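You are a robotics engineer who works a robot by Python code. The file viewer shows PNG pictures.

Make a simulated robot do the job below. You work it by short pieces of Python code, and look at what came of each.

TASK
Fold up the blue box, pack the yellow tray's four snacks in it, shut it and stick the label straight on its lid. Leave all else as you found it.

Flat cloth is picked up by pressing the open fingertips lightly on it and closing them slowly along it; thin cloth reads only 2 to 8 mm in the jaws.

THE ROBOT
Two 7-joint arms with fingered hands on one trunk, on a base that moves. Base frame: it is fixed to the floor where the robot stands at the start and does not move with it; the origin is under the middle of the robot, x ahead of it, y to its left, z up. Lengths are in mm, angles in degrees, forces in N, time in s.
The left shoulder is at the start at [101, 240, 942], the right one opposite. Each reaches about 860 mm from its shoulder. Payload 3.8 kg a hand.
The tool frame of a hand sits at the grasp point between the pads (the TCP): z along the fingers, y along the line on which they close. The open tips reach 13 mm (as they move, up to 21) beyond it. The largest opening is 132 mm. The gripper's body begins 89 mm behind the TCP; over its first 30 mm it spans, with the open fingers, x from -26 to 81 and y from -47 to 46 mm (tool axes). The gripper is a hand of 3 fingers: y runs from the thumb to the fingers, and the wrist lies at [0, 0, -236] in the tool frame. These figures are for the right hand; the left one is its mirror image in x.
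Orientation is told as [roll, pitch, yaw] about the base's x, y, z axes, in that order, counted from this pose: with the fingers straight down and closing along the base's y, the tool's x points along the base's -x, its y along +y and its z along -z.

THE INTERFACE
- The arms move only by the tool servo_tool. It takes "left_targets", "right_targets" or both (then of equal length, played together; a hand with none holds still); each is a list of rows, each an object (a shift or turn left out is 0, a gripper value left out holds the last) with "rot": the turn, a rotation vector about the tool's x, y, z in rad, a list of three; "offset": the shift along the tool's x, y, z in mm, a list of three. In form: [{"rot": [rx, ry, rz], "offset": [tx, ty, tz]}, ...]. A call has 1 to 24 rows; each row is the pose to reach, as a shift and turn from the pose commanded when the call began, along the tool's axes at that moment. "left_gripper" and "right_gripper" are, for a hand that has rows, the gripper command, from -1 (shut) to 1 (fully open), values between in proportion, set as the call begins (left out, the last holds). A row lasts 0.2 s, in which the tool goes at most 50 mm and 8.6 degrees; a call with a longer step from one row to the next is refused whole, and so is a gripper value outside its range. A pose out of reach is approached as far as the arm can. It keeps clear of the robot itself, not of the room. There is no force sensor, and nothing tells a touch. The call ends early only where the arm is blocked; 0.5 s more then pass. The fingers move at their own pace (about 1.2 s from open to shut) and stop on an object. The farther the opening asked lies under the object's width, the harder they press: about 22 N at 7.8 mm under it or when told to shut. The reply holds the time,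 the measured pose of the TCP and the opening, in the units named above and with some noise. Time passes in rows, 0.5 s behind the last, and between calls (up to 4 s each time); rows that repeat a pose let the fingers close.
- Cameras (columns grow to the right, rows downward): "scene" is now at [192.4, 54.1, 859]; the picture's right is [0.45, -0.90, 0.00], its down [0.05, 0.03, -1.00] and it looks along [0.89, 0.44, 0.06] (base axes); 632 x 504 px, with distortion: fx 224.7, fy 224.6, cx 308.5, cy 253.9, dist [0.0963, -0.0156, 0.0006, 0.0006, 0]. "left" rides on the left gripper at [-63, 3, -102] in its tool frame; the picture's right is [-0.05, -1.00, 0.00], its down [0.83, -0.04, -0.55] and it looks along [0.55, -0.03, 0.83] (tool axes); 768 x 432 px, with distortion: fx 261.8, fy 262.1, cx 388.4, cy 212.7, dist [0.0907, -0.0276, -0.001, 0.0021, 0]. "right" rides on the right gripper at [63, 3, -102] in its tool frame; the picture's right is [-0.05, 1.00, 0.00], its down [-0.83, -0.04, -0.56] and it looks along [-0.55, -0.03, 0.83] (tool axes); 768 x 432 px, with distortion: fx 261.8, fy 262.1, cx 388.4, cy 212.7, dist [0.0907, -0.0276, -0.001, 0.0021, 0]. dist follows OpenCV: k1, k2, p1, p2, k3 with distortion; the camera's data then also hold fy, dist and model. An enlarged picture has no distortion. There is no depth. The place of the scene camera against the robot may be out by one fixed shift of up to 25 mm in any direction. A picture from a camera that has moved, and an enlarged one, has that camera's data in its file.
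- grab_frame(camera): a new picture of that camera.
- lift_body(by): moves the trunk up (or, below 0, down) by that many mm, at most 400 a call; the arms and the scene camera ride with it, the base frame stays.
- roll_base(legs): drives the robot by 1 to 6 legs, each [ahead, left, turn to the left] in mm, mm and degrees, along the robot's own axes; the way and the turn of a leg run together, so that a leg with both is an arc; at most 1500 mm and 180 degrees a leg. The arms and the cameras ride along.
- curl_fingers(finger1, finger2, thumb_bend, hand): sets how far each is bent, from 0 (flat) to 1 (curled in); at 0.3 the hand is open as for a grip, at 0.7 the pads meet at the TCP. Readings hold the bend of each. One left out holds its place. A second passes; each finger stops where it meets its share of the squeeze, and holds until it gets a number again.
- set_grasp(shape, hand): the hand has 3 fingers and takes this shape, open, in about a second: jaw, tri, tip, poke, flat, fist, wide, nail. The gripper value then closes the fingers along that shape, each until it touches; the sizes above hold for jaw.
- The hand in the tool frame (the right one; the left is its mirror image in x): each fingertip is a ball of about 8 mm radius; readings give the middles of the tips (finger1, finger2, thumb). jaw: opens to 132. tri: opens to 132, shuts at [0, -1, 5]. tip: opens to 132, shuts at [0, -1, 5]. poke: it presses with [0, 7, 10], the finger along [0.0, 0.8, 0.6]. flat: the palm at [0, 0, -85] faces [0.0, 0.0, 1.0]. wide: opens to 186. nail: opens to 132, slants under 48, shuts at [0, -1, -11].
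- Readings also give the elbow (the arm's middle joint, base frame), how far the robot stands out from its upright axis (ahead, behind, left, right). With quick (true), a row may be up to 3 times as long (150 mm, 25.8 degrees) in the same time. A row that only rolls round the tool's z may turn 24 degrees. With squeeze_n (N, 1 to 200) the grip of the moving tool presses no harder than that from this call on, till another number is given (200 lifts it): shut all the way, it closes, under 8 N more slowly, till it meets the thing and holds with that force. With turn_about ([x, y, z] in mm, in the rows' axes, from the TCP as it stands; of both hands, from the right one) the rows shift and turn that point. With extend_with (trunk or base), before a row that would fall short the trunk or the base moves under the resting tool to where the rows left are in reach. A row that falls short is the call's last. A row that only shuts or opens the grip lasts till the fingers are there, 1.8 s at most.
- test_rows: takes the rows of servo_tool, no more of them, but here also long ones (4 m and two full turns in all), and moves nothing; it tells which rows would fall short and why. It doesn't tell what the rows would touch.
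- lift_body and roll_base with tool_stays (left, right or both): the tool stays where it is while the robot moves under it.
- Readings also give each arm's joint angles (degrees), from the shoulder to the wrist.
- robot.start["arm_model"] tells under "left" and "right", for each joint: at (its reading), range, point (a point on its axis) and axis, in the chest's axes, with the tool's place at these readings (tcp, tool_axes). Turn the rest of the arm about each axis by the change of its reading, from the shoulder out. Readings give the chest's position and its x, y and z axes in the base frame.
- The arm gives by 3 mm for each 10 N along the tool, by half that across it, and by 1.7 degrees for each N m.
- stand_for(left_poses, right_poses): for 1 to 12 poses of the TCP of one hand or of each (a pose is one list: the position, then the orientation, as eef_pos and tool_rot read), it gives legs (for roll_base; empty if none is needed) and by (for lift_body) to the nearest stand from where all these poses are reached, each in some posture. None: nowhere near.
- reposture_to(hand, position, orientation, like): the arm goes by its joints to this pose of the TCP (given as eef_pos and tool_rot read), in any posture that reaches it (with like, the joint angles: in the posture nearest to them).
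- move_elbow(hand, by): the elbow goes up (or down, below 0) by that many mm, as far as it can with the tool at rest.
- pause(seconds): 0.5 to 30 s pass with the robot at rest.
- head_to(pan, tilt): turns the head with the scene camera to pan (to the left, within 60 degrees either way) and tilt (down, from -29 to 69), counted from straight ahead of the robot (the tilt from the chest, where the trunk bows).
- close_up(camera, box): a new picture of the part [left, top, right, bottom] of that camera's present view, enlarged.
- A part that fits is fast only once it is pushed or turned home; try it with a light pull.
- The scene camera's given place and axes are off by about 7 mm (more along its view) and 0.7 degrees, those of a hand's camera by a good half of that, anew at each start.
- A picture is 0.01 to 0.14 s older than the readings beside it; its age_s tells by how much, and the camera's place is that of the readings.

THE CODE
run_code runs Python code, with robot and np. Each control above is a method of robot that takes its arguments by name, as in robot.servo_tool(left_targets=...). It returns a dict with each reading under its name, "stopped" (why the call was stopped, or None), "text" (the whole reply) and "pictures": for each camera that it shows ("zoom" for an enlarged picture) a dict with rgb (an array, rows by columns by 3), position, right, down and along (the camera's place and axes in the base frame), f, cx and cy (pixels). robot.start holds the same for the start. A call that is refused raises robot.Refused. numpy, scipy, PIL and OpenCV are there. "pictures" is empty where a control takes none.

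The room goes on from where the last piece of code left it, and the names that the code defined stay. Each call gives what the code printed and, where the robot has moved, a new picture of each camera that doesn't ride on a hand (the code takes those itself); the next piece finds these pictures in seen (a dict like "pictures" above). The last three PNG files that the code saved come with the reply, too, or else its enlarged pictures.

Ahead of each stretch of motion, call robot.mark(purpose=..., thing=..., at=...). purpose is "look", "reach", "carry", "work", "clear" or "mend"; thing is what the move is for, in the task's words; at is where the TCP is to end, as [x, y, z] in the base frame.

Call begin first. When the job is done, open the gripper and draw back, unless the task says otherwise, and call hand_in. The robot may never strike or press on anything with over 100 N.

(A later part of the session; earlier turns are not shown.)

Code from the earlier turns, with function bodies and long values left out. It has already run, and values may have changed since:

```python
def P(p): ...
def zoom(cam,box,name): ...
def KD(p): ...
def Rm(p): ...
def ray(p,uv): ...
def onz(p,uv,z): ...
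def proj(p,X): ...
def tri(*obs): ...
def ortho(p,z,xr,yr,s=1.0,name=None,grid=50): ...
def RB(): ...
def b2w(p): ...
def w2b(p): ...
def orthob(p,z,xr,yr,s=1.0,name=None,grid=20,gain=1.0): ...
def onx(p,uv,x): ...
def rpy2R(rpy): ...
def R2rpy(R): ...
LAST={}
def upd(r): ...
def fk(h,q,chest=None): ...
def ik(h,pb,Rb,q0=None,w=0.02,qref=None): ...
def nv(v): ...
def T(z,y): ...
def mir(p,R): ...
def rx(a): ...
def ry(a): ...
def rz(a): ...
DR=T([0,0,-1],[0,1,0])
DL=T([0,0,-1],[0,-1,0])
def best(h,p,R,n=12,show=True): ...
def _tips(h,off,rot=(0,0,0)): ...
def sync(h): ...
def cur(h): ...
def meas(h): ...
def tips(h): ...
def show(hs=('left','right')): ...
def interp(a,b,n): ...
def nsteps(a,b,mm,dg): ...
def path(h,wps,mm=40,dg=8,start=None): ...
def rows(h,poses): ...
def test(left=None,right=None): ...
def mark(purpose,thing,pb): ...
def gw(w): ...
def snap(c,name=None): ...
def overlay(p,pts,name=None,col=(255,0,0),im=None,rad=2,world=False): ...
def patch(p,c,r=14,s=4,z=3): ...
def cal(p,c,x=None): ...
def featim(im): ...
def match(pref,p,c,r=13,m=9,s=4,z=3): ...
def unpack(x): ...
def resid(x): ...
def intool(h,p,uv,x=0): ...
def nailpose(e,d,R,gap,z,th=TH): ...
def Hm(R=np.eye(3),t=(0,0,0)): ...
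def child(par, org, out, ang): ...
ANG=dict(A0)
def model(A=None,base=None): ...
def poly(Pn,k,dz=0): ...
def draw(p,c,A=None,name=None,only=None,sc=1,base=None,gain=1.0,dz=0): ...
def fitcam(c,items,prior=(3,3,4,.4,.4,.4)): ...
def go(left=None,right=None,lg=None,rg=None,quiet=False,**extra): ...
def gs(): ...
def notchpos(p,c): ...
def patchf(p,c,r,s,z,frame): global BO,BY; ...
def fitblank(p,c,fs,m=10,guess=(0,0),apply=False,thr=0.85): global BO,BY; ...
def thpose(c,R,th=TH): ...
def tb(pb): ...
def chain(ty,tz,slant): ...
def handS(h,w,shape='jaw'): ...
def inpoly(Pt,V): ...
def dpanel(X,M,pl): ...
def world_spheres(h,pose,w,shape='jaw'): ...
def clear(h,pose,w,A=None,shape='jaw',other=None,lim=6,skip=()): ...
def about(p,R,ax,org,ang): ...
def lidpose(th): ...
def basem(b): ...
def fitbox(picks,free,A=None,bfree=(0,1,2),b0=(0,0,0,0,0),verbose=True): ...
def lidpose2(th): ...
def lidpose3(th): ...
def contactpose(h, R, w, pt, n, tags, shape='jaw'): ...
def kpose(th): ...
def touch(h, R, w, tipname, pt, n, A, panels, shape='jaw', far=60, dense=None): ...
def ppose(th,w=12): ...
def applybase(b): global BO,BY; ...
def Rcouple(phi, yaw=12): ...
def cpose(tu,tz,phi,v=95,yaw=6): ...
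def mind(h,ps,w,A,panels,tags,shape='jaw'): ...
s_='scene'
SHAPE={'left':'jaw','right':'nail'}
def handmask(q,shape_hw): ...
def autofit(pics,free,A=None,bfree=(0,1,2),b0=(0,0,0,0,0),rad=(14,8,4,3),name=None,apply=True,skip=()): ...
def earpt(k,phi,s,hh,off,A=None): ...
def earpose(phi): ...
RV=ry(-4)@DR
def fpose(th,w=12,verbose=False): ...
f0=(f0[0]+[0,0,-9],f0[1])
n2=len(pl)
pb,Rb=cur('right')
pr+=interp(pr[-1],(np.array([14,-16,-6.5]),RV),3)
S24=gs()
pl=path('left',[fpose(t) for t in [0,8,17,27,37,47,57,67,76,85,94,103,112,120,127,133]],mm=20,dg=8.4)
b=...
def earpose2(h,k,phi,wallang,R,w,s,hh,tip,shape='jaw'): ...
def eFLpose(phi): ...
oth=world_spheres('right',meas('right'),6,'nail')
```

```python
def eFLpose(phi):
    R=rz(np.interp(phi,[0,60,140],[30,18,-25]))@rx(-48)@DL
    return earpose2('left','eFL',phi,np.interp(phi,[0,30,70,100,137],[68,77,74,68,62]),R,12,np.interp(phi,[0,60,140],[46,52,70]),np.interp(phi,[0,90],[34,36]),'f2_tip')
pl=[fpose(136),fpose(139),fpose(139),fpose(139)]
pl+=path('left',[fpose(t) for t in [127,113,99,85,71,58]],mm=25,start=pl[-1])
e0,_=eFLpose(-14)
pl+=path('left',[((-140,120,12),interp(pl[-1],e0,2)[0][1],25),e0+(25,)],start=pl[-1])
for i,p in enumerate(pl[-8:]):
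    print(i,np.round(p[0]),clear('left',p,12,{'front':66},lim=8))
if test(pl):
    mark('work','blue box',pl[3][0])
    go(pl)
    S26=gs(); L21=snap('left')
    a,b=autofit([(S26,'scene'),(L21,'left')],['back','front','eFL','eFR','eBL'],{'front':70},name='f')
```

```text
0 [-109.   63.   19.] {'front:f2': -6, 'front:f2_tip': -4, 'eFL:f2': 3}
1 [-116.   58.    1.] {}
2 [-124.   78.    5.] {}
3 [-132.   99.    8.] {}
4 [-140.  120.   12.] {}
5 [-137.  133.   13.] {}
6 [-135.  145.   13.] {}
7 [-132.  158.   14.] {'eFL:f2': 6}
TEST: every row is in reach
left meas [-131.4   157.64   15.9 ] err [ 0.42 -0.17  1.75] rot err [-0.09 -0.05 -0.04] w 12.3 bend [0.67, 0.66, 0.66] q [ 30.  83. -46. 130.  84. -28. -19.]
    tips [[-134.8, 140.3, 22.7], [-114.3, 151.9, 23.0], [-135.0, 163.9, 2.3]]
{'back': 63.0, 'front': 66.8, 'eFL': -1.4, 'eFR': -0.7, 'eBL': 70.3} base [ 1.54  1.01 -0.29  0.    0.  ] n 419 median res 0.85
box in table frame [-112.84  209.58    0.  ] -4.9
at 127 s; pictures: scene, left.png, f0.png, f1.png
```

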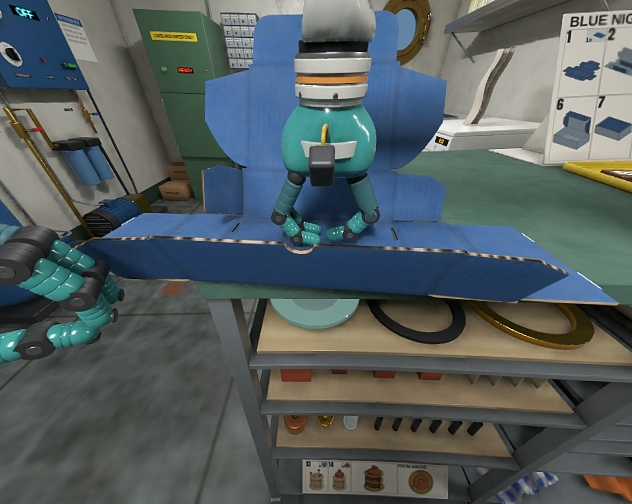

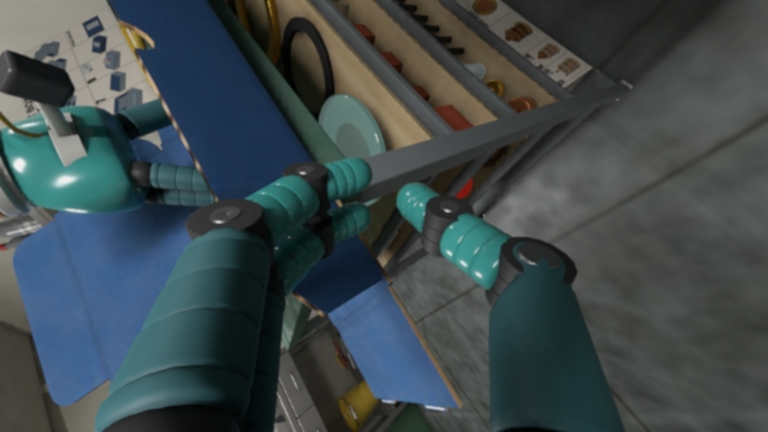

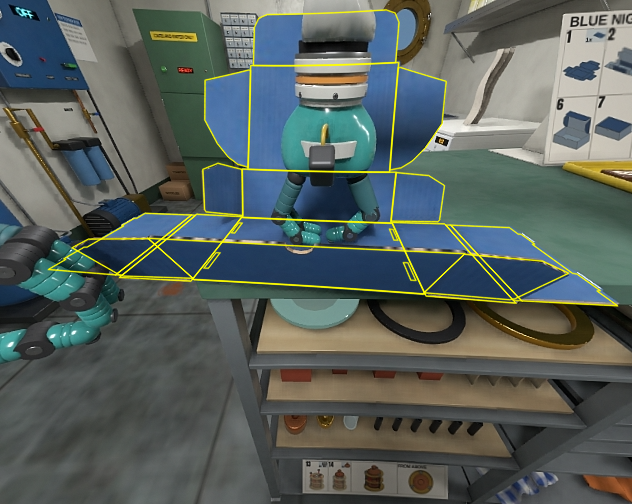

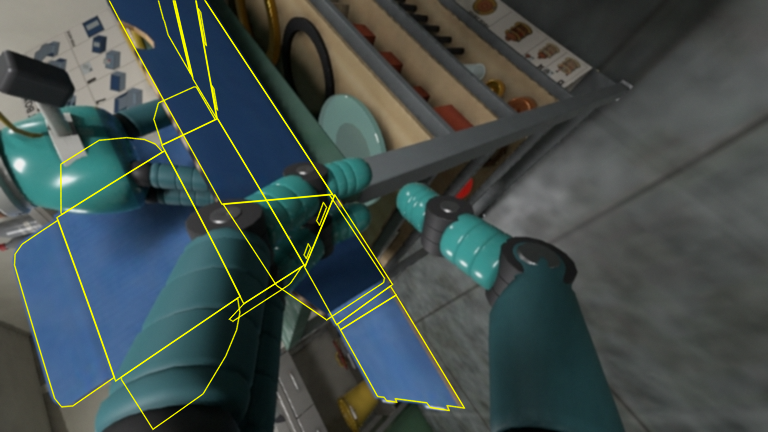

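```python
pl=path('left',[eFLpose(t)[0] for t in [2,16,31,46,61,76,91,105,118,130,140]],mm=20,dg=8.4); pl+=[pl[-1]]*2
if test(pl):
    mark('work','blue box',pl[-1][0])
    go(pl)
    S27=gs(); L22=snap('left')
    a,b=autofit([(S27,'scene'),(L22,'left')],['front','eFL'],{'front':62,'eFL':138},name='f',apply=False)
```

```text
TEST: every row is in reach
left meas [-44.93  87.79  53.8 ] err [-0.66  0.43  0.36] rot err [-0.4  -0.15  0.15] w 12.7 bend [0.66, 0.66, 0.66] q [ 62.  47. -49.  79. 118. -86. -83.]
    tips [[-61.1, 80.6, 60.6], [-39.3, 69.4, 60.6], [-41.8, 94.3, 40.1]]
{'front': 59.7, 'eFL': 122.0} base [ 0.66 -0.05  0.06  0.    0.  ] n 355 median res 0.77
at 130 s; pictures: scene, left.png, f0.png, f1.png
```

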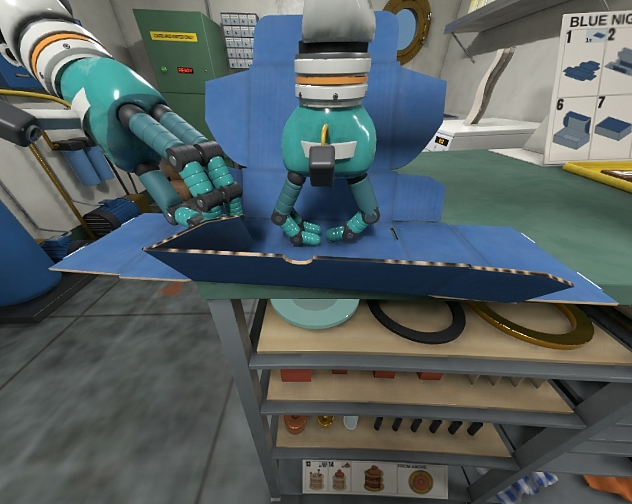

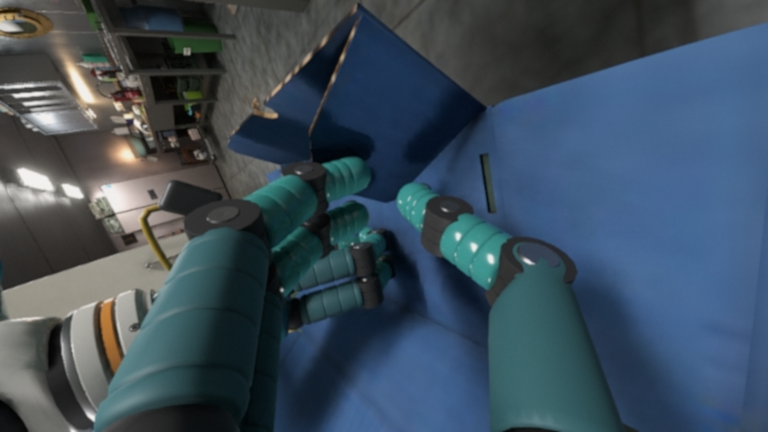

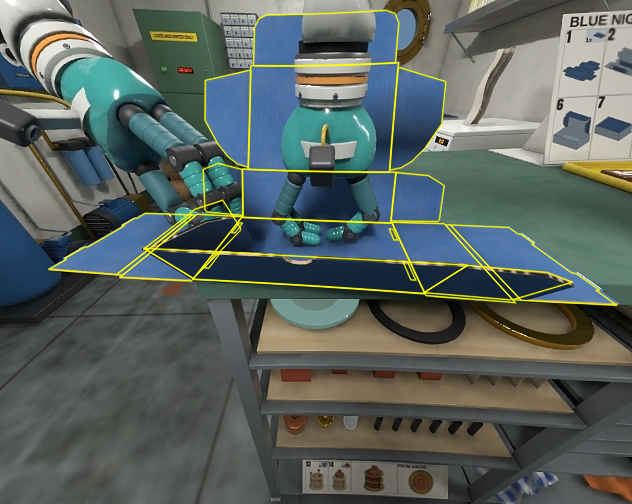

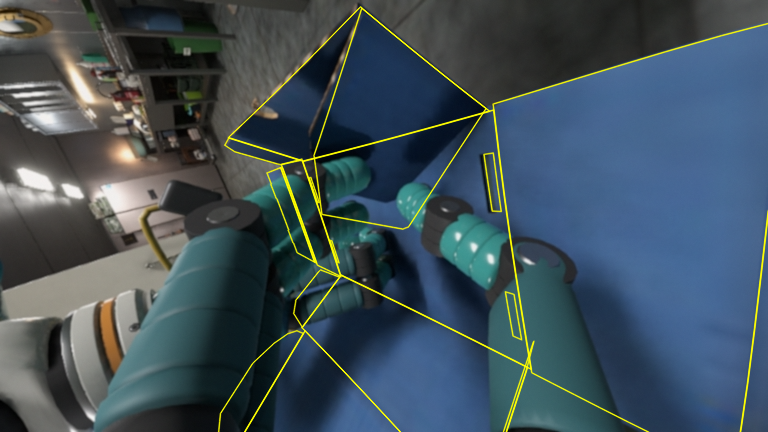

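```python
ANG.update(front=65,eFL=69,eBL=70,back=63)
def sideA(k,sg,rho): return {'s'+k:sg,'r1'+k:rho/2,'r2'+k:rho/2}
def sLpose(sg,rho,w=12,r=54,A=None,tilt=None,yaw=None):
    tot=sg+rho
    tilt=np.interp(tot,[0,60,110,170],[86,72,55,32]) if tilt is None else tilt
    R=rz(np.interp(tot,[0,110],[12,8]) if yaw is None else yaw)@rx(-tilt)@DL
    A={**(A or {}),**sideA('L',sg,rho)}; M=model(A)['r2L'][0]
    pt=M[:3,:3]@[r,0,0]+M[:3,3]; pt[0]=-12
    return touch('left',R,w,'f1_tip',pt,M[:3,2],A,['r2L']),A
hV2=(np.array([8,-48,1.5]),RV); oth=world_spheres('right',hV2,6,'nail')
SS=[(0,0),(6,4),(14,8),(24,11),(34,13),(44,14),(54,14),(64,15),(74,15),(84,16),(92,22),(93,36),(93,50),(93,63),(93,74)]
q=LAST['left_joint angles']
for sg,rho in SS[::2]:
    ps,A=sLpose(sg,rho); q,e,a_=ik('left',*ps,q0=q)
    print(sg,rho,np.round(ps[0]),np.round(q),round(e),clear('left',ps,12,A,other=oth,lim=8),clear('right',hV2,6,A,'nail',skip=('base','table'),lim=15))
s0,_=sLpose(0,0); s0=(s0[0]+[0,0,-8],s0[1])
pl=path('left',[eFLpose(t)[0] for t in [120,98,76,58]],mm=22); n1=len(pl)
pl+=path('left',[((-45,225,62),rz(12)@rx(-60)@DL,32),((-10,292,35),s0[1],32),((0,292,s0[0][2]),s0[1],30),s0+(25,)],start=pl[-1])
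for i,p in enumerate(pl[n1:]):
    c1=clear('left',p,12,lim=8)
    if c1: print(i,c1)
print(len(pl)); test(pl)
```

```text
0 0 [ -1. 256. -39.] [  42.   33.   -1.   28.  115. -101. -111.] 0 {'r2L:f1': 0, 'r2L:f1_tip': 3, 'r2L:f2': 3, 'r2L:f2_tip': 4} {}
14 8 [ -2. 257.  11.] [ 36.  40.  -5.  51. 120. -93. -96.] 0 {'r2L:f1': 0, 'r2L:f1_tip': 0, 'r2L:f2': 3, 'r2L:f2_tip': 4} {}
34 13 [ -2. 234.  66.] [ 35.  45.  -7.  69. 119. -87. -83.] 0 {'r2L:f1': 0, 'r2L:f1_tip': 0, 'r2L:f2': 4, 'r2L:f2_tip': 3} {}
54 14 [ -2. 200. 101.] [ 37.  48. -11.  80. 117. -81. -72.] 0 {'r2L:f1': 3, 'r2L:f1_tip': -1, 'r2L:f2': 7, 'r2L:f2_tip': 3} {}
74 15 [ -2. 158. 121.] [ 42.  51. -18.  88. 113. -76. -62.] 0 {'r2L:f1': 8, 'r2L:f1_tip': -1, 'r2L:f2_tip': 3} {}
92 22 [ -2. 111. 125.] [ 51.  54. -29.  94. 109. -71. -51.] 0 {'r2L:f1_tip': 0, 'r2L:f2_tip': 3, 'r2L:th_tip': 7} {}
93 50 [ -2.  87. 115.] [ 63.  57. -45.  97. 105. -68. -42.] 0 {'r2L:f1_tip': 3, 'r2L:f2_tip': 5, 'r2L:th_tip': 0} {}
93 74 [ -2.  75. 106.] [ 74.  57. -57.  97. 103. -68. -36.] 0 {'r2L:th_tip': 0} {}
11 {'r2L:f1': 6}
20
TEST: left hand would fall short: row 18, 19 (row 18: the arm is stretched; short by 22.0 mm and 0.0 degrees; another posture of the arm reaches the last pose; with extend_with the robot looks for a place from which the rows are in reach)
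at 130 s; pictures: scene
```

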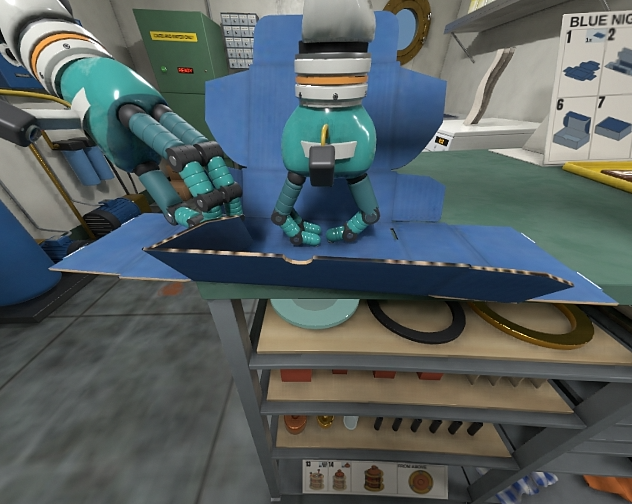

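```python
def sLpose(sg,rho,w=12,r=54,A=None,tilt=None,yaw=None):
    tot=sg+rho
    tilt=np.interp(tot,[0,60,110,170],[84,72,55,32]) if tilt is None else tilt
    R=rz(np.interp(tot,[0,70],[26,8]) if yaw is None else yaw)@rx(-tilt)@DL
    A={**(A or {}),**sideA('L',sg,rho)}; M=model(A)['r2L'][0]
    pt=M[:3,:3]@[r,0,0]+M[:3,3]; pt[0]=-16
    return touch('left',R,w,'f1_tip',pt,M[:3,2],A,['r2L']),A
s0,_=sLpose(0,0); s0=(s0[0]+[0,0,-7],s0[1]); print(s0[0])
pl=path('left',[eFLpose(t)[0] for t in [120,98,76,58]],mm=22); n1=len(pl)
pl+=path('left',[((-45,225,62),rz(15)@rx(-60)@DL,32),((-25,294,30),s0[1],32),((-22,292,s0[0][2]),s0[1],30),s0+(25,)],start=pl[-1])
for i,p in enumerate(pl[n1:]):
    c1=clear('left',p,12,lim=8)
    if c1: print(i,c1)
pb,Rb=cur('right')
pr=[(pb,Rb)]*n1+path('right',[(pb+[0,0,13],None,13),((8,-48,7),RV,18),((8,-48,-6.5),RV,5)])
if test(pl,pr):
    mark('reach','blue box',s0[0])
    go(pl,pr)
    S28=gs(); L23=snap('left')
    a,b=autofit([(S28,'scene')],['front','eFL','back','eBL'],name='f')
```

```text
[ -7.91 258.28 -50.43]
11 {'r2L:f1': 4}
TEST: every row is in reach
left meas [ -8.1  258.65 -49.5 ] err [-0.19  0.37  0.93] rot err [-0.13  0.05 -0.05] w 11.9 bend [0.66, 0.66, 0.66] q [  25.   43.  -17.   59.  138.  -72. -106.]
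    tips [[-15.5, 247.0, -36.0], [6.9, 257.4, -35.7], [-7.2, 256.7, -64.8]]
right meas [  8.89 -44.86   0.4 ] err [0.89 3.14 6.9 ] rot err [0.5  0.   0.18] w 6.1 bend [0.74, 0.73, 0.59] q [ 92.  35. -87.  87.  87. -74. -14.]
    tips [[-4.2, -35.1, 10.6], [20.3, -33.6, 11.7], [8.3, -56.5, 12.3]]
{'front': 63.6, 'eFL': 68.4, 'back': 62.6, 'eBL': 70.1} base [-0.08 -0.13 -0.07  0.    0.  ] n 289 median res 0.53
box in table frame [-112.92  209.46    0.  ] -5.0
at 135 s; pictures: scene, left.png, f0.png
```

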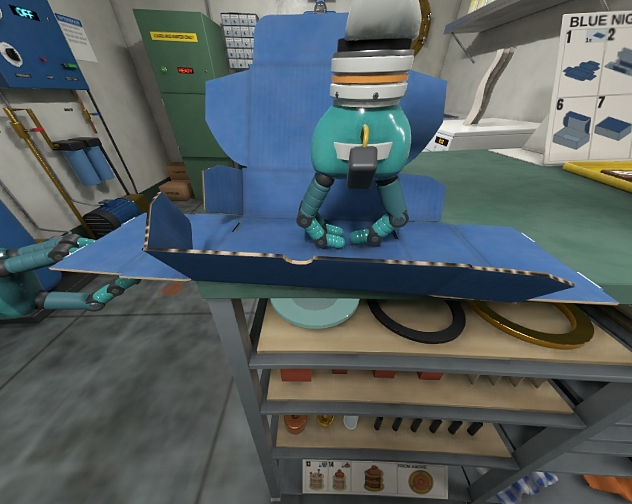

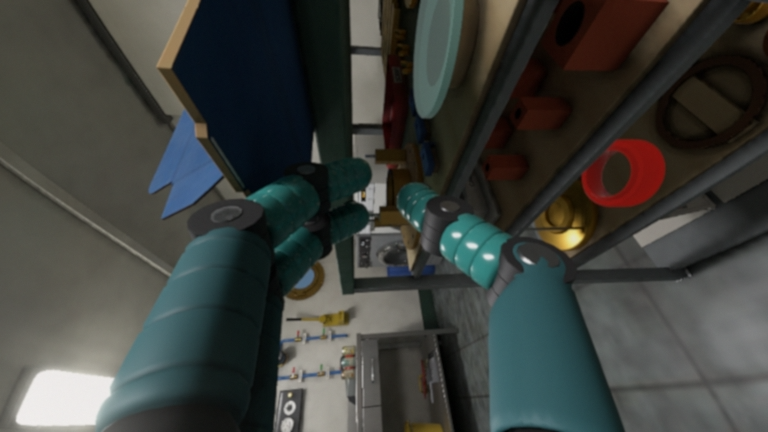

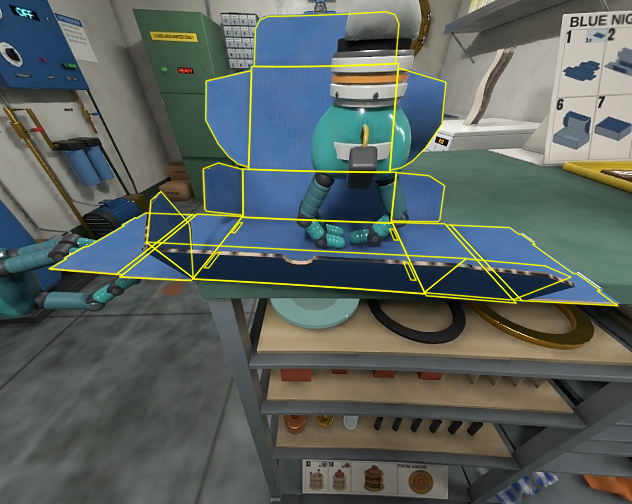

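```python
pl=path('left',[sLpose(*s)[0] for s in SS[:10]],mm=26,dg=8.4)
pb,Rb=cur('right'); pr=[(pb+[0,0,-2],Rb)]
if test(pl,pr):
    mark('work','blue box',pl[-1][0])
    go(pl,pr)
    S29=gs(); L24=snap('left')
    a,b=autofit([(S29,'scene'),(L24,'left')],['front','back','sL','r1L','r2L'],{**sideA('L',84,16),'eFL':88,'eBL':88},name='f',apply=False)
```

```text
TEST: every row is in reach
left meas [ -5.34 134.19 124.8 ] err [ 0.35 -0.99 -0.17] rot err [-0.03  0.2   0.02] w 12.6 bend [0.66, 0.66, 0.66] q [ 50.  60. -33.  92. 120. -66. -60.]
    tips [[-15.4, 121.1, 134.5], [9.3, 123.2, 133.9], [-6.1, 138.8, 110.1]]
right meas [  9.14 -45.1    0.4 ] err [1.   2.76 8.9 ] rot err [0.6  0.   0.19] w 6.1 bend [0.74, 0.73, 0.59] q [ 92.  35. -87.  87.  87. -74. -14.]
    tips [[-3.9, -35.4, 10.6], [20.5, -33.9, 11.7], [8.6, -56.7, 12.3]]
{'front': 59.7, 'back': 62.1, 'sL': 82.9, 'r1L': 39.3, 'r2L': -22.2} base [-0.36 -0.65  0.28  0.    0.  ] n 330 median res 0.61
at 139 s; pictures: scene, left.png, f0.png, f1.png
```

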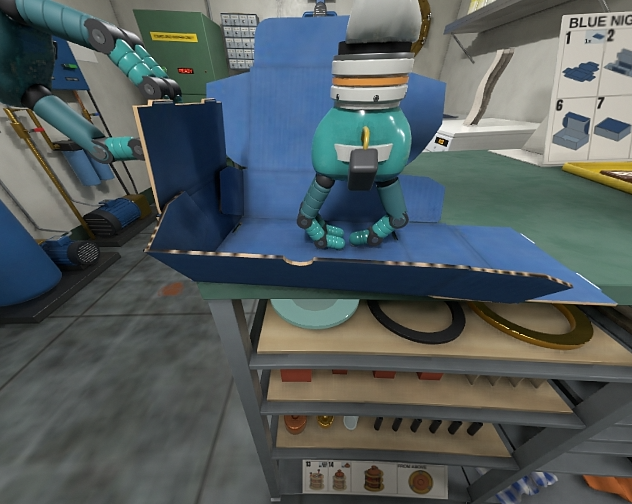

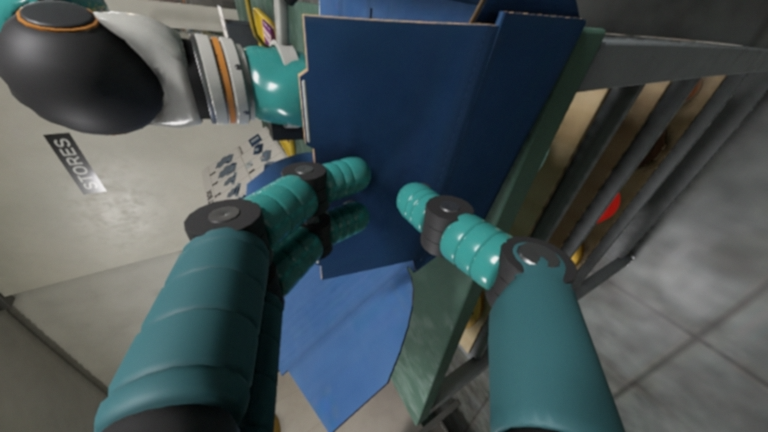

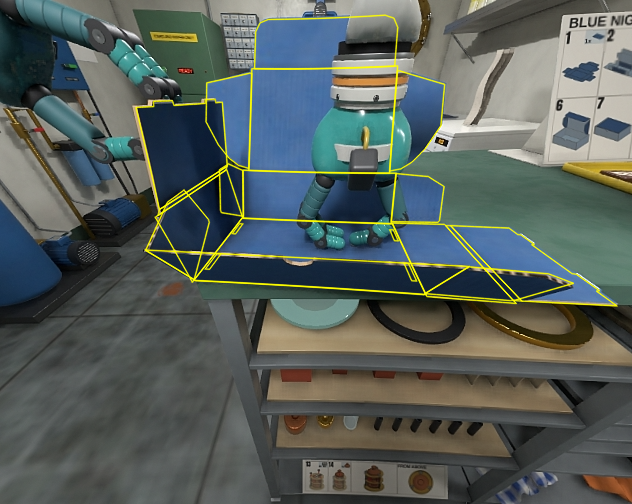

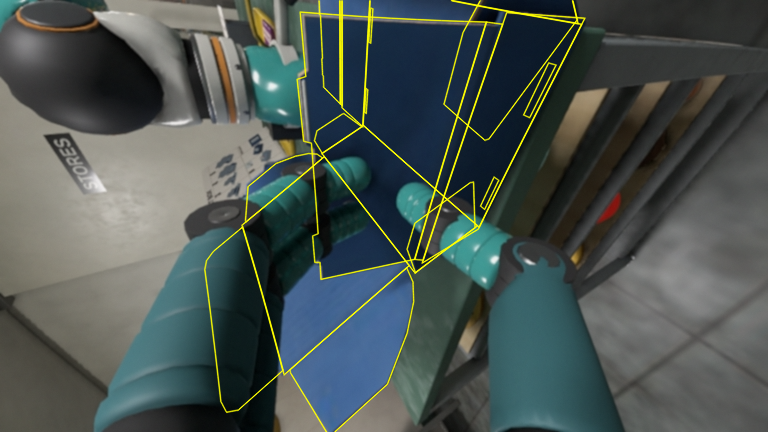

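```python
pl=path('left',[sLpose(*s)[0] for s in SS[10:]],mm=16,dg=8.4); pl+=[pl[-1]]*2
if test(pl):
    mark('work','blue box',pl[-1][0])
    go(pl); show(['right'])
    S30=gs(); L25=snap('left')
    ZA=zoom('scene',[110,100,330,300],'z1')
    draw(ZA,'scene',{**sideA('L',93,74),'eFL':115,'eBL':115},name='z2')
```

```text
TEST: every row is in reach
left meas [ -5.65  75.13 108.4 ] err [0.45 0.37 2.11] rot err [ 0.25  0.03 -0.08] w 11.9 bend [0.66, 0.66, 0.66] q [ 69.  54. -50.  98.  99. -73. -34.]
    tips [[-15.1, 57.8, 111.3], [9.3, 61.5, 111.1], [-7.4, 85.2, 97.3]]
right meas [  9.11 -45.01   0.5 ] err [0.97 2.86 9.  ] rot err [0.6  0.   0.29] w 6.6 bend [0.74, 0.73, 0.58] q [ 92.  35. -87.  87.  87. -74. -14.]
    tips [[-4.0, -35.3, 10.7], [20.5, -33.8, 11.8], [8.5, -56.6, 12.4]]
at 141 s; pictures: scene, left.png, z1.png, z2.png
```

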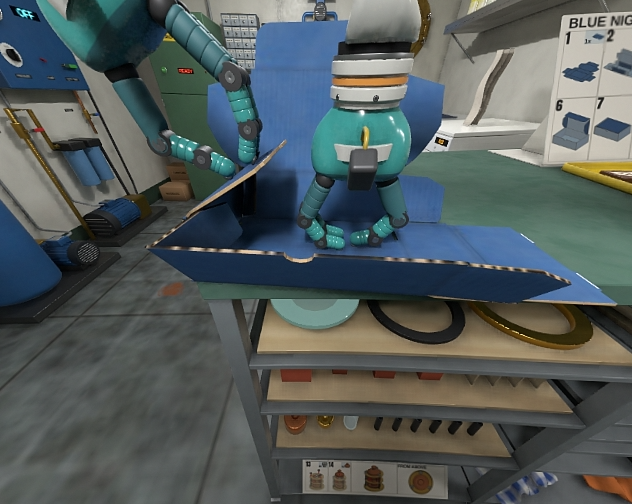

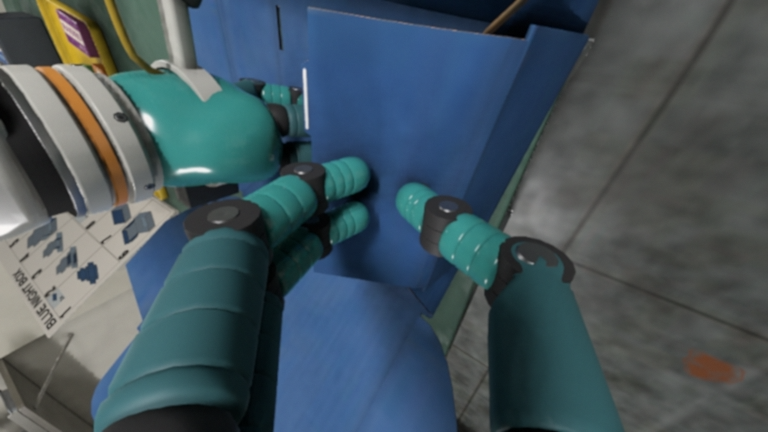

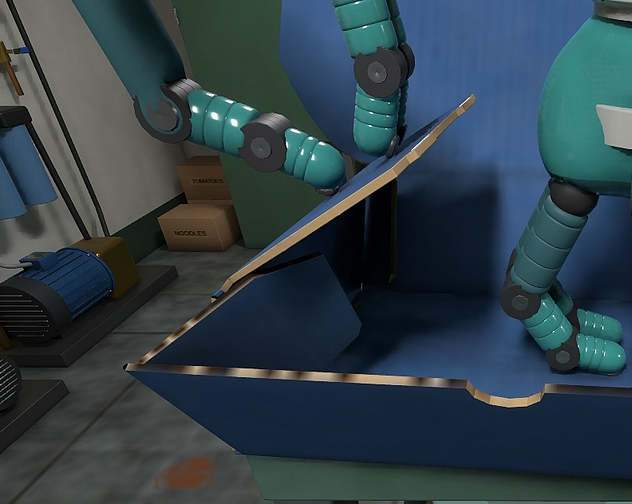

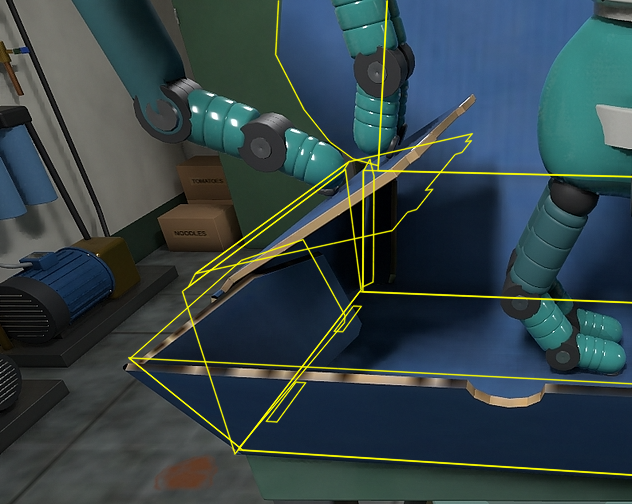

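```python
pk=[(ZA,s_,'r2L',(70,69.5,0),(395,173)),(ZA,s_,'r2L',(70,-69.5,0),(472,97)),(ZA,s_,'r2L',(0,72.5,0),(228,284)),(ZA,s_,'sL',(72,76,0),(214,296)),(L25,'left','r2L',(70,69.5,-1.5),(308,8)),(L25,'left','r2L',(70,-69.5,-1.5),(314,272)),(L25,'left','sL',(72,76,-1.5),(530,25)),(L25,'left','sL',(0,76,-1.5),(589,36)),
(ZA,s_,'front',(71.5,-113,0),(126,367)),(ZA,s_,'eFL',(70,55,0),(323,255)),(ZA,s_,'eFL',(70,7,0),(361,322)),(ZA,s_,'eBL',(70,-7,0),(396,277))]
a,b=fitbox(pk,['sL','r1L','r2L','front','eFL','eBL'],{**sideA('L',102,50),'eFL':120,'eBL':120},bfree=(0,1))
draw(ZA,'scene',a,name='z2',base=basem(b)); draw(L25,'left',a,name='left',base=basem(b),only=['sL','r1L','r2L','front','eFL']);
```

```text
{'sL': 102.5, 'r1L': 8.1, 'r2L': 41.0, 'front': 61.5, 'eFL': 124.8, 'eBL': 124.7} base [-0.7   0.19  0.    0.    0.  ] res mm [0.7 2.  3.6 0.9 1.5 1.2 1.6 1.  1.3 1.  1.7 0.2]
at 141 s; pictures: z2.png, left.png
```

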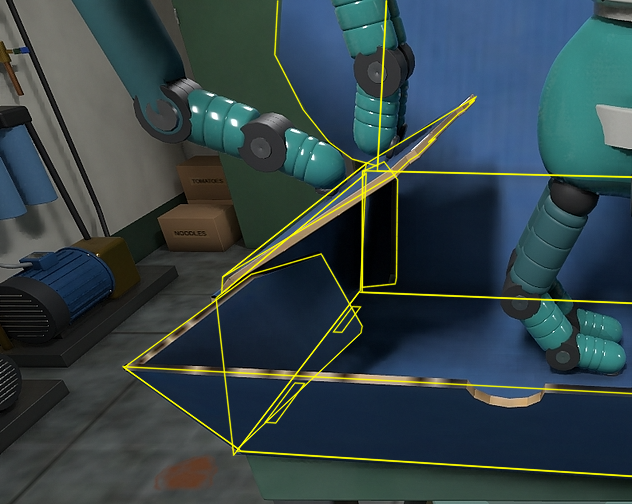

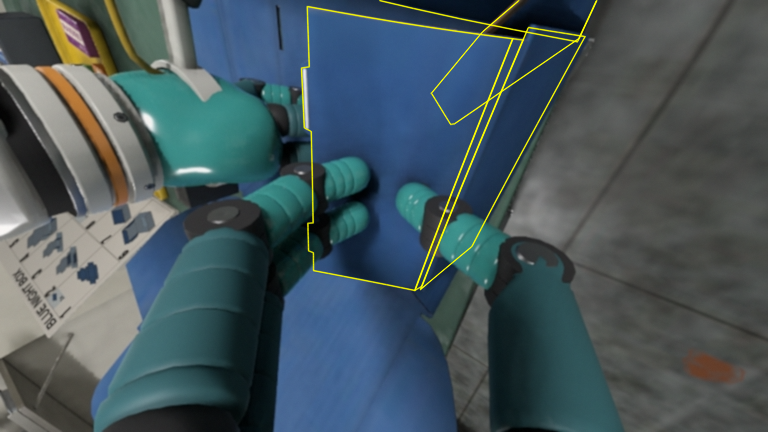

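```python
ANG.update(a); 
RI=rx(66)@rz(90)@DR; print('camera',RI[:,0],'fingers',RI[:,1],'z',RI[:,2])
pb,Rb=cur('right')
pr=path('right',[(pb+[0,0,40],None,40)])
pr+=interp(pr[-1],(np.array([0,-130,85.]),interp((pb,Rb),(pb,RI),2)[0][1]),7)
pr+=interp(pr[-1],(np.array([2,-215,42.]),RI),7)
oth=world_spheres('left',meas('left'),12)
for i,p in enumerate(pr):
    c1=clear('right',p,6,shape='nail',other=oth,lim=10)
    if c1: print(i,c1)
if test(right=pr+path('right',[((0,-80,50),RI)],start=pr[-1])):
    mark('reach','blue box',pr[-1][0])
    go(right=pr)
    upd(robot.set_grasp(shape='wide',hand='right')); SHAPE['right']='jaw'; show(); print(LAST['right_fingertips'])
    S31=gs(); R9=snap('right')
    draw(R9,'right',name='right'); draw(S31,'scene',name='scene')
```

```text
camera [-0.   -0.41 -0.91] fingers [-1.  0.  0.] z [ 0.    0.91 -0.41]
14 {'table:cam': 5}
TEST: every row is in reach
right meas [   2.8  -214.92   41.2 ] err [ 0.8   0.08 -0.8 ] rot err [0.1  0.08 0.  ] w 6.7 bend [0.73, 0.73, 0.59] q [  34.   61.  -30.   86.  131.  -65. -173.]
    tips [[-8.9, -228.6, 33.9], [-8.5, -219.5, 56.6], [14.3, -225.8, 46.2]]
left meas [ -4.33  74.46 106.6 ] err [ 1.78 -0.3   0.31] rot err [-0.06  0.09 -0.08] w 12.3 bend [0.66, 0.66, 0.66] q [ 70.  54. -51.  98. 100. -72. -35.]
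    tips [[-14.3, 57.9, 110.1], [10.6, 60.9, 109.3], [-5.5, 84.5, 95.8]]
right meas [   3.79 -213.62   42.1 ] err [1.79 1.38 0.1 ] rot err [0.   0.08 0.  ] w 183.4 bend [0.05, 0.05, 0.0] q [  34.   61.  -30.   86.  131.  -65. -173.]
    tips [[-96.9, -228.0, 36.3], [-96.3, -218.5, 57.2], [102.9, -226.5, 47.8]]
[[11.3, 100.7, -10.7], [-11.7, 100.1, -10.6], [-0.1, -99.1, -14.2]]
at 145 s; pictures: scene, right.png, scene.png
```

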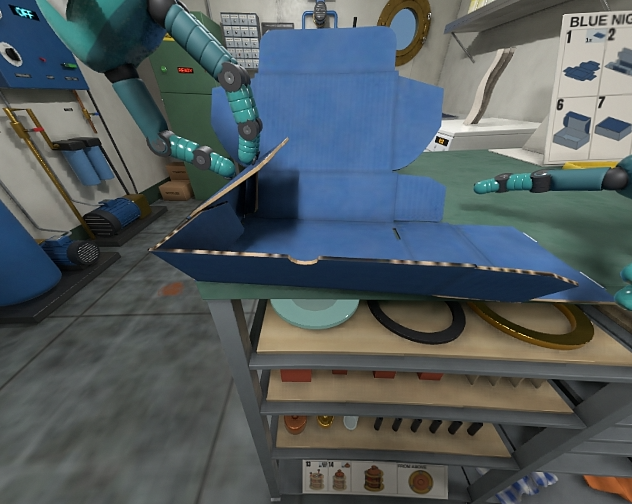

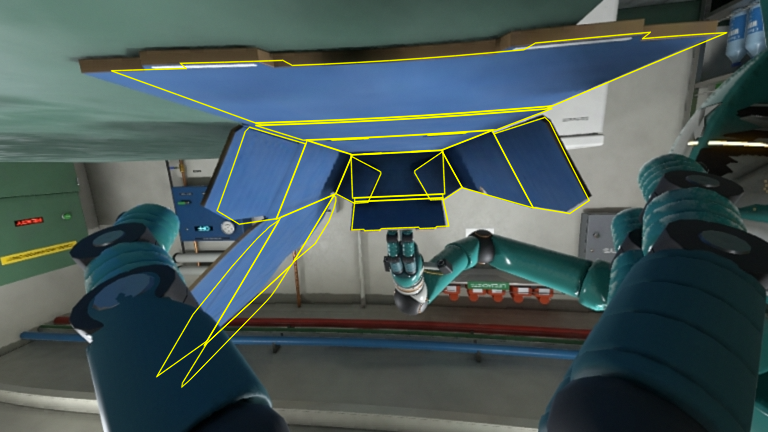

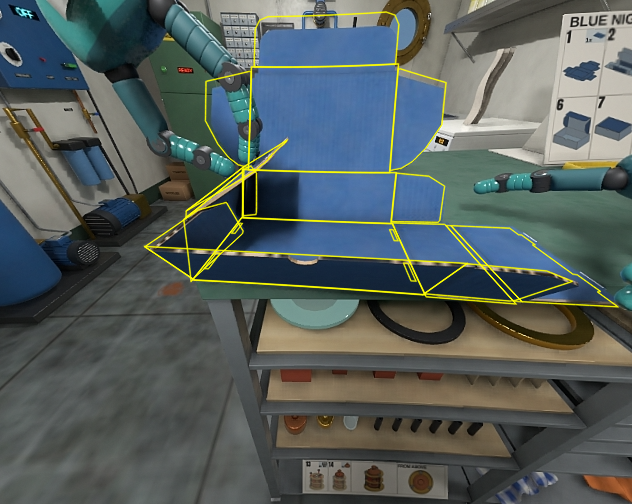

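```python
q=cal(R9,'right')
for nm,uv,x in [('th DIP',(103,240),10),('th PIP',(118,292),12),('f DIP',(672,178),21),('f PIP',(714,234),23)]: print(nm,intool('right',q,uv,x))
_handS=handS
def handS(h,w,shape='jaw'):
    if w<=132: return _handS(h,w,shape)
    S=[];tag=[]
    for nm,xs,sg,r in[('f1',12,1,8.),('f2',-12,1,8.),('th',0,-1,9.)]:
        J=chain(w/2+8.3,np.interp(w,[132,150,165,183],[4.7,2,-2.5,-12]),np.interp(w,[132,183],[3,-38]))
        for (a,b),(ra,rb),n in zip(zip(J[:-1],J[1:]),[(12,11),(10.5,9.5),(9,r)],(6,4,4)):
            for t in np.linspace(0,1,n): p=a+(b-a)*t; S.append([xs,sg*p[0],p[1],ra+(rb-ra)*t]); tag.append(nm+('_tip' if n==4 and ra==9 else ''))
    S0,t0=_handS('right',100); m=np.isin(t0,['body','cam']); S=np.vstack([S,S0[m]]); tag=np.r_[tag,t0[m]]
    if h=='left': S[:,0]*=-1
    return S,tag
print([np.round(j,1) for j in chain(100,-12,-38)])
a,b=autofit([(S31,'scene'),(R9,'right')],['front','back','lid','eFR','eBR','sL','r2L','dR'],name='f',skip=('r2R',))
```

```text
th DIP [ 10.  -95.4 -32.4]
th PIP [ 12.  -69.1 -56.5]
f DIP [ 21.   82.1 -27.2]
f PIP [ 23.   66.  -55.5]
[array([ 29., -89.]), array([ 69.7, -56.6]), array([ 87.1, -28.5]), array([100, -12])]
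{'front': 58.9, 'back': 55.5, 'lid': -3.5, 'eFR': 0.1, 'eBR': -6.8, 'sL': 111.3, 'r2L': 31.3, 'dR': 3.4} base [ 1.44 -2.76  0.12  0.    0.  ] n 431 median res 0.6
box in table frame [-111.73  206.58    0.  ] -4.9
at 145 s; pictures: f0.png, f1.png
```

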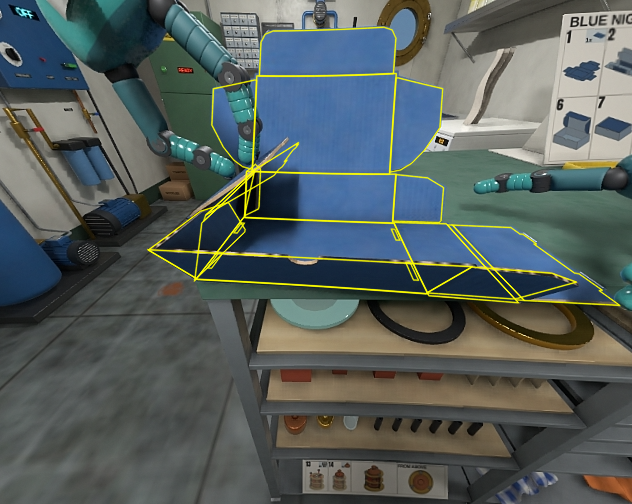

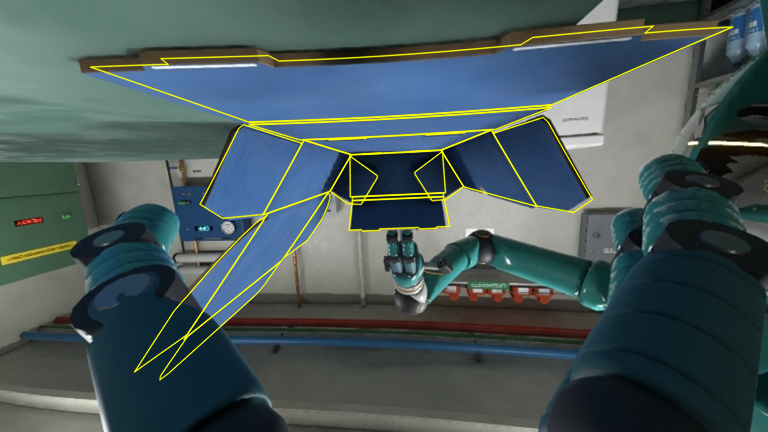

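```python
ANG.update(sL=99,r1L=10,r2L=39)
def ipose(mid,w,yaw=0,pitch=42,roll=0):
    R=rz(yaw)@rx(90-pitch)@rz(90)@DR@rz(roll); zt=np.interp(w,[132,150,165,183],[4.7,2,-2.5,-12])
    return (np.array(mid,float)-R[:,2]*zt,R)
seq=[(ipose((14,-222,24),183,13),183),(ipose((21,-190,19),183,13),183),(ipose((-5,-188,19),183,13),183),(ipose((-5,-165,20),183,2),183),(ipose((-2,-153,26),183,4),183),(ipose((0,-149,38),84,4),84),(ipose((0,-115,43),84,4),84),(ipose((0,-86,42),84,4),84)]
q=LAST['right_joint angles']
for ps,w in seq:
    q,e,a_=ik('right',*ps,q0=q); X,r_,tg=world_spheres('right',ps,w)
    print(np.round(q),round(e),[np.round(X[tg==t][-1]).tolist() for t in('f1_tip','f2_tip','th_tip')],clear('right',ps,w,lim=6))
test(right=path('right',[s[0] for s in seq],mm=30))
```

```text
[  43.   51.  -24.   79.  105.  -87. -168.] 0 [[-81.0, -252.0, 15.0], [-85.0, -237.0, 33.0], [111.0, -200.0, 24.0]] {}
[  45.   48.  -27.   78.  103.  -85. -166.] 0 [[-74.0, -220.0, 10.0], [-78.0, -205.0, 28.0], [118.0, -168.0, 19.0]] {'eBR:th': -7, 'eBR:th_tip': -6, 'r2R:f1_tip': 0}
[  41.   50.  -26.   86.  103.  -83. -162.] 0 [[-100.0, -218.0, 10.0], [-104.0, -203.0, 28.0], [92.0, -166.0, 19.0]] {'eBR:th': 6, 'eBR:th_tip': -9}
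[  37.   51.  -26.   95.   98.  -72. -148.] 0 [[-104.0, -177.0, 11.0], [-105.0, -160.0, 29.0], [95.0, -162.0, 20.0]] {'eFR:f1': -3, 'eFR:f1_tip': -3, 'eFR:f2': -7, 'eFR:f2_tip': -9, 'eBR:th': 6, 'eBR:th_tip': -9}
[  40.   50.  -28.   94.   99.  -73. -149.] 0 [[-101.0, -168.0, 17.0], [-102.0, -152.0, 35.0], [98.0, -146.0, 26.0]] {'eFR:f1': -9, 'eFR:f1_tip': -9, 'eFR:f2': -1, 'eFR:f2_tip': -8, 'eBR:th': 5, 'eBR:th_tip': -9}
[  41.   51.  -26.   94.  101.  -75. -148.] 0 [[-49.0, -160.0, 29.0], [-50.0, -144.0, 47.0], [51.0, -145.0, 38.0]] {}
[  45.   50.  -30.   95.   99.  -72. -144.] 0 [[-49.0, -126.0, 34.0], [-50.0, -110.0, 52.0], [51.0, -111.0, 43.0]] {}
[  48.   48.  -34.   95.   98.  -70. -141.] 0 [[-49.0, -97.0, 33.0], [-50.0, -81.0, 51.0], [51.0, -82.0, 42.0]] {}
TEST: every row is in reach
at 145 s; pictures: scene
```

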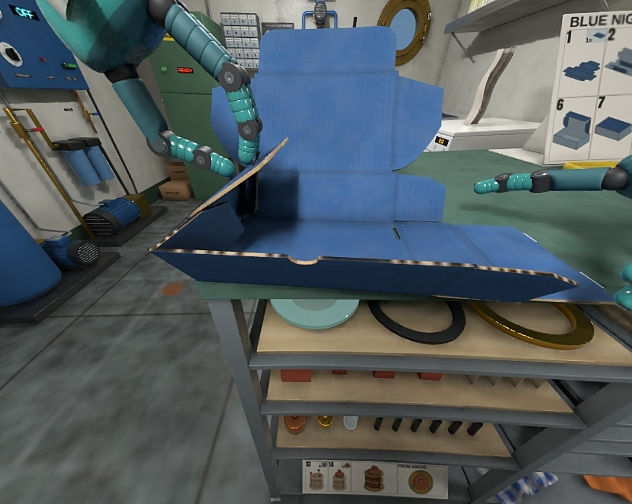

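```python
def gww(w): return float(np.clip(w/93.-1,-1,1))
seq=[ipose((14,-222,26),183,13),ipose((20,-197,21),183,13,roll=0),ipose((-5,-194,20),183,13),ipose((-5,-173,19),183,3)]
for ps in seq:
    X,r_,tg=world_spheres('right',ps,183)
    print([np.round(X[tg==t][-1]).tolist() for t in('f1_tip','f2_tip','th_tip')],clear('right',ps,183,lim=6))
pr=path('right',[seq[0]+(20,),seq[1]+(12,),seq[2]+(12,),seq[3]+(10,)],dg=6)
if test(right=pr):
    mark('reach','blue box',pr[-1][0])
    go(right=pr)
    S32=gs(); R10=snap('right')
    a,b=autofit([(S32,'scene'),(R10,'right')],['front','back','eFR','eBR'],{'eBR':12,'eFR':3},name='f',skip=('r2R','sL','r1L','r2L'))
```

```text
[[-81.0, -252.0, 17.0], [-85.0, -237.0, 35.0], [111.0, -200.0, 26.0]] {}
[[-75.0, -227.0, 12.0], [-79.0, -212.0, 30.0], [117.0, -175.0, 21.0]] {'eBR:th': -2, 'eBR:th_tip': -3, 'r2R:f1_tip': 2}
[[-100.0, -224.0, 11.0], [-104.0, -209.0, 29.0], [92.0, -172.0, 20.0]] {'eBR:th_tip': -9}
[[-104.0, -186.0, 10.0], [-105.0, -170.0, 28.0], [95.0, -168.0, 19.0]] {'eFR:f1': 6, 'eFR:f1_tip': 5, 'eFR:f2': -7, 'eFR:f2_tip': -8, 'eBR:th': 6, 'eBR:th_tip': -9}
TEST: every row is in reach
right meas [  -6.55 -163.74   10.7 ] err [-1.08  0.35 -0.27] rot err [-0.1   0.06  0.08] w 185.8 bend [0.02, 0.02, 0.0] q [  43.   59.  -38.   95.  108.  -64. -153.]
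    tips [[-107.1, -186.2, 11.2], [-108.8, -170.6, 28.2], [96.1, -170.3, 21.4]]
{'front': 57.9, 'back': 54.3, 'eFR': 5.6, 'eBR': 7.9} base [-0.31  5.35 -0.69  0.    0.  ] n 336 median res 0.52
box in table frame [-111.58  211.95    0.  ] -5.6
at 149 s; pictures: scene, right.png, f0.png, f1.png
```

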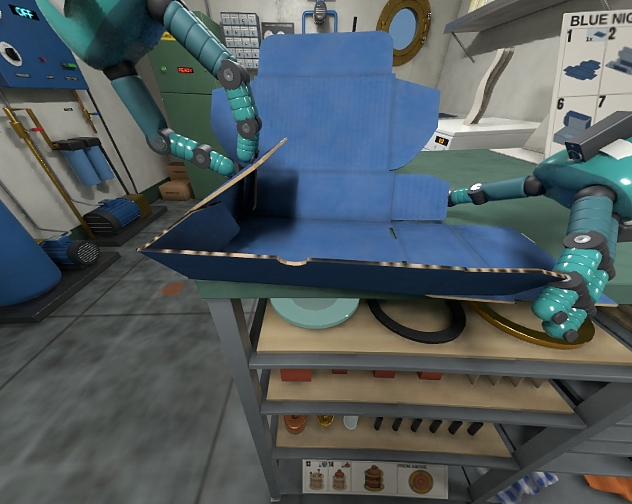

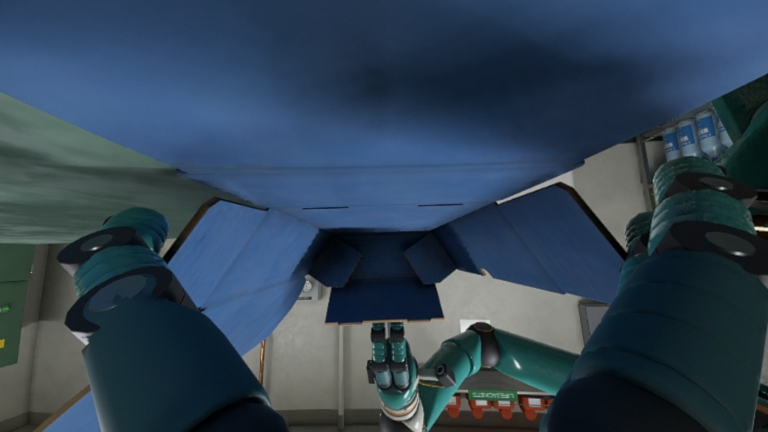

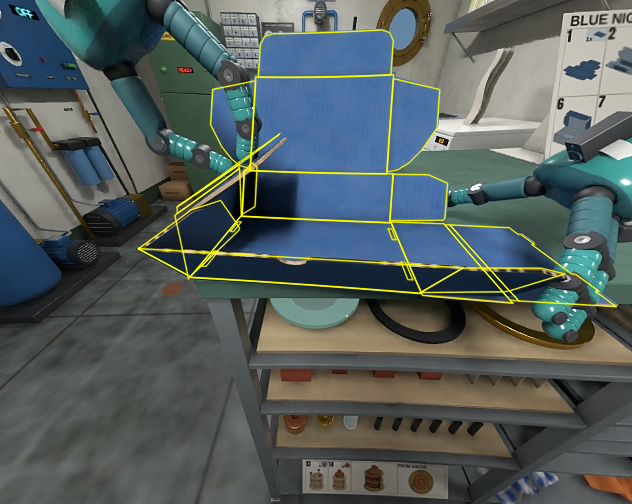

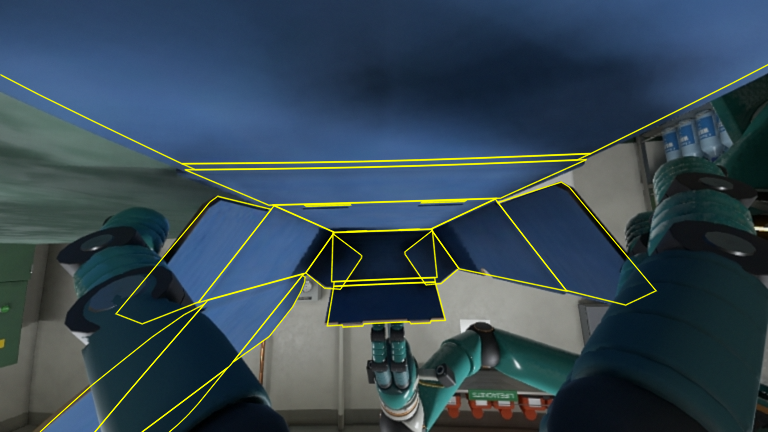

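```python
p1=ipose((-3,-160,29),132,4); p2=ipose((0,-147,39),84,4)
mark('work','blue box',p2[0])
go(right=interp(cur('right'),p1,4),rg=gww(132))
R11=snap('right','r1')
go(right=interp(cur('right'),p2,4),rg=gww(84))
S33=gs(); R12=snap('right')
a,b=autofit([(S33,'scene'),(R12,'right')],['front','back','eFR','eBR'],{'eBR':55,'eFR':55,'front':66,'back':63},name='f',skip=('r2R','sL','r1L','r2L'),apply=False)
```

```text
right meas [  -2.18 -162.35   31.9 ] err [ 0.58  1.13 -0.24] rot err [ 0.01 -0.13 -0.05] w 141.5 bend [0.36, 0.17, 0.3] q [  45.   60.  -38.   96.  109.  -64. -151.]
    tips [[-65.9, -169.3, 18.4], [-89.4, -161.5, 42.4], [61.6, -154.3, 27.6]]
right meas [  -0.59 -150.68   41.6 ] err [-0.84 -0.19 -0.54] rot err [-0.09 -0.14  0.05] w 67.0 bend [0.49, 0.49, 0.5] q [  47.   59.  -39.   96.  108.  -65. -148.]
    tips [[-43.0, -158.3, 28.4], [-44.1, -142.0, 47.8], [41.4, -145.6, 38.4]]
{'front': 55.7, 'back': 50.8, 'eFR': 63.8, 'eBR': 61.6} base [1.23 4.29 0.8  0.   0.  ] n 332 median res 0.78
at 152 s; pictures: scene, right.png, f0.png, f1.png
```

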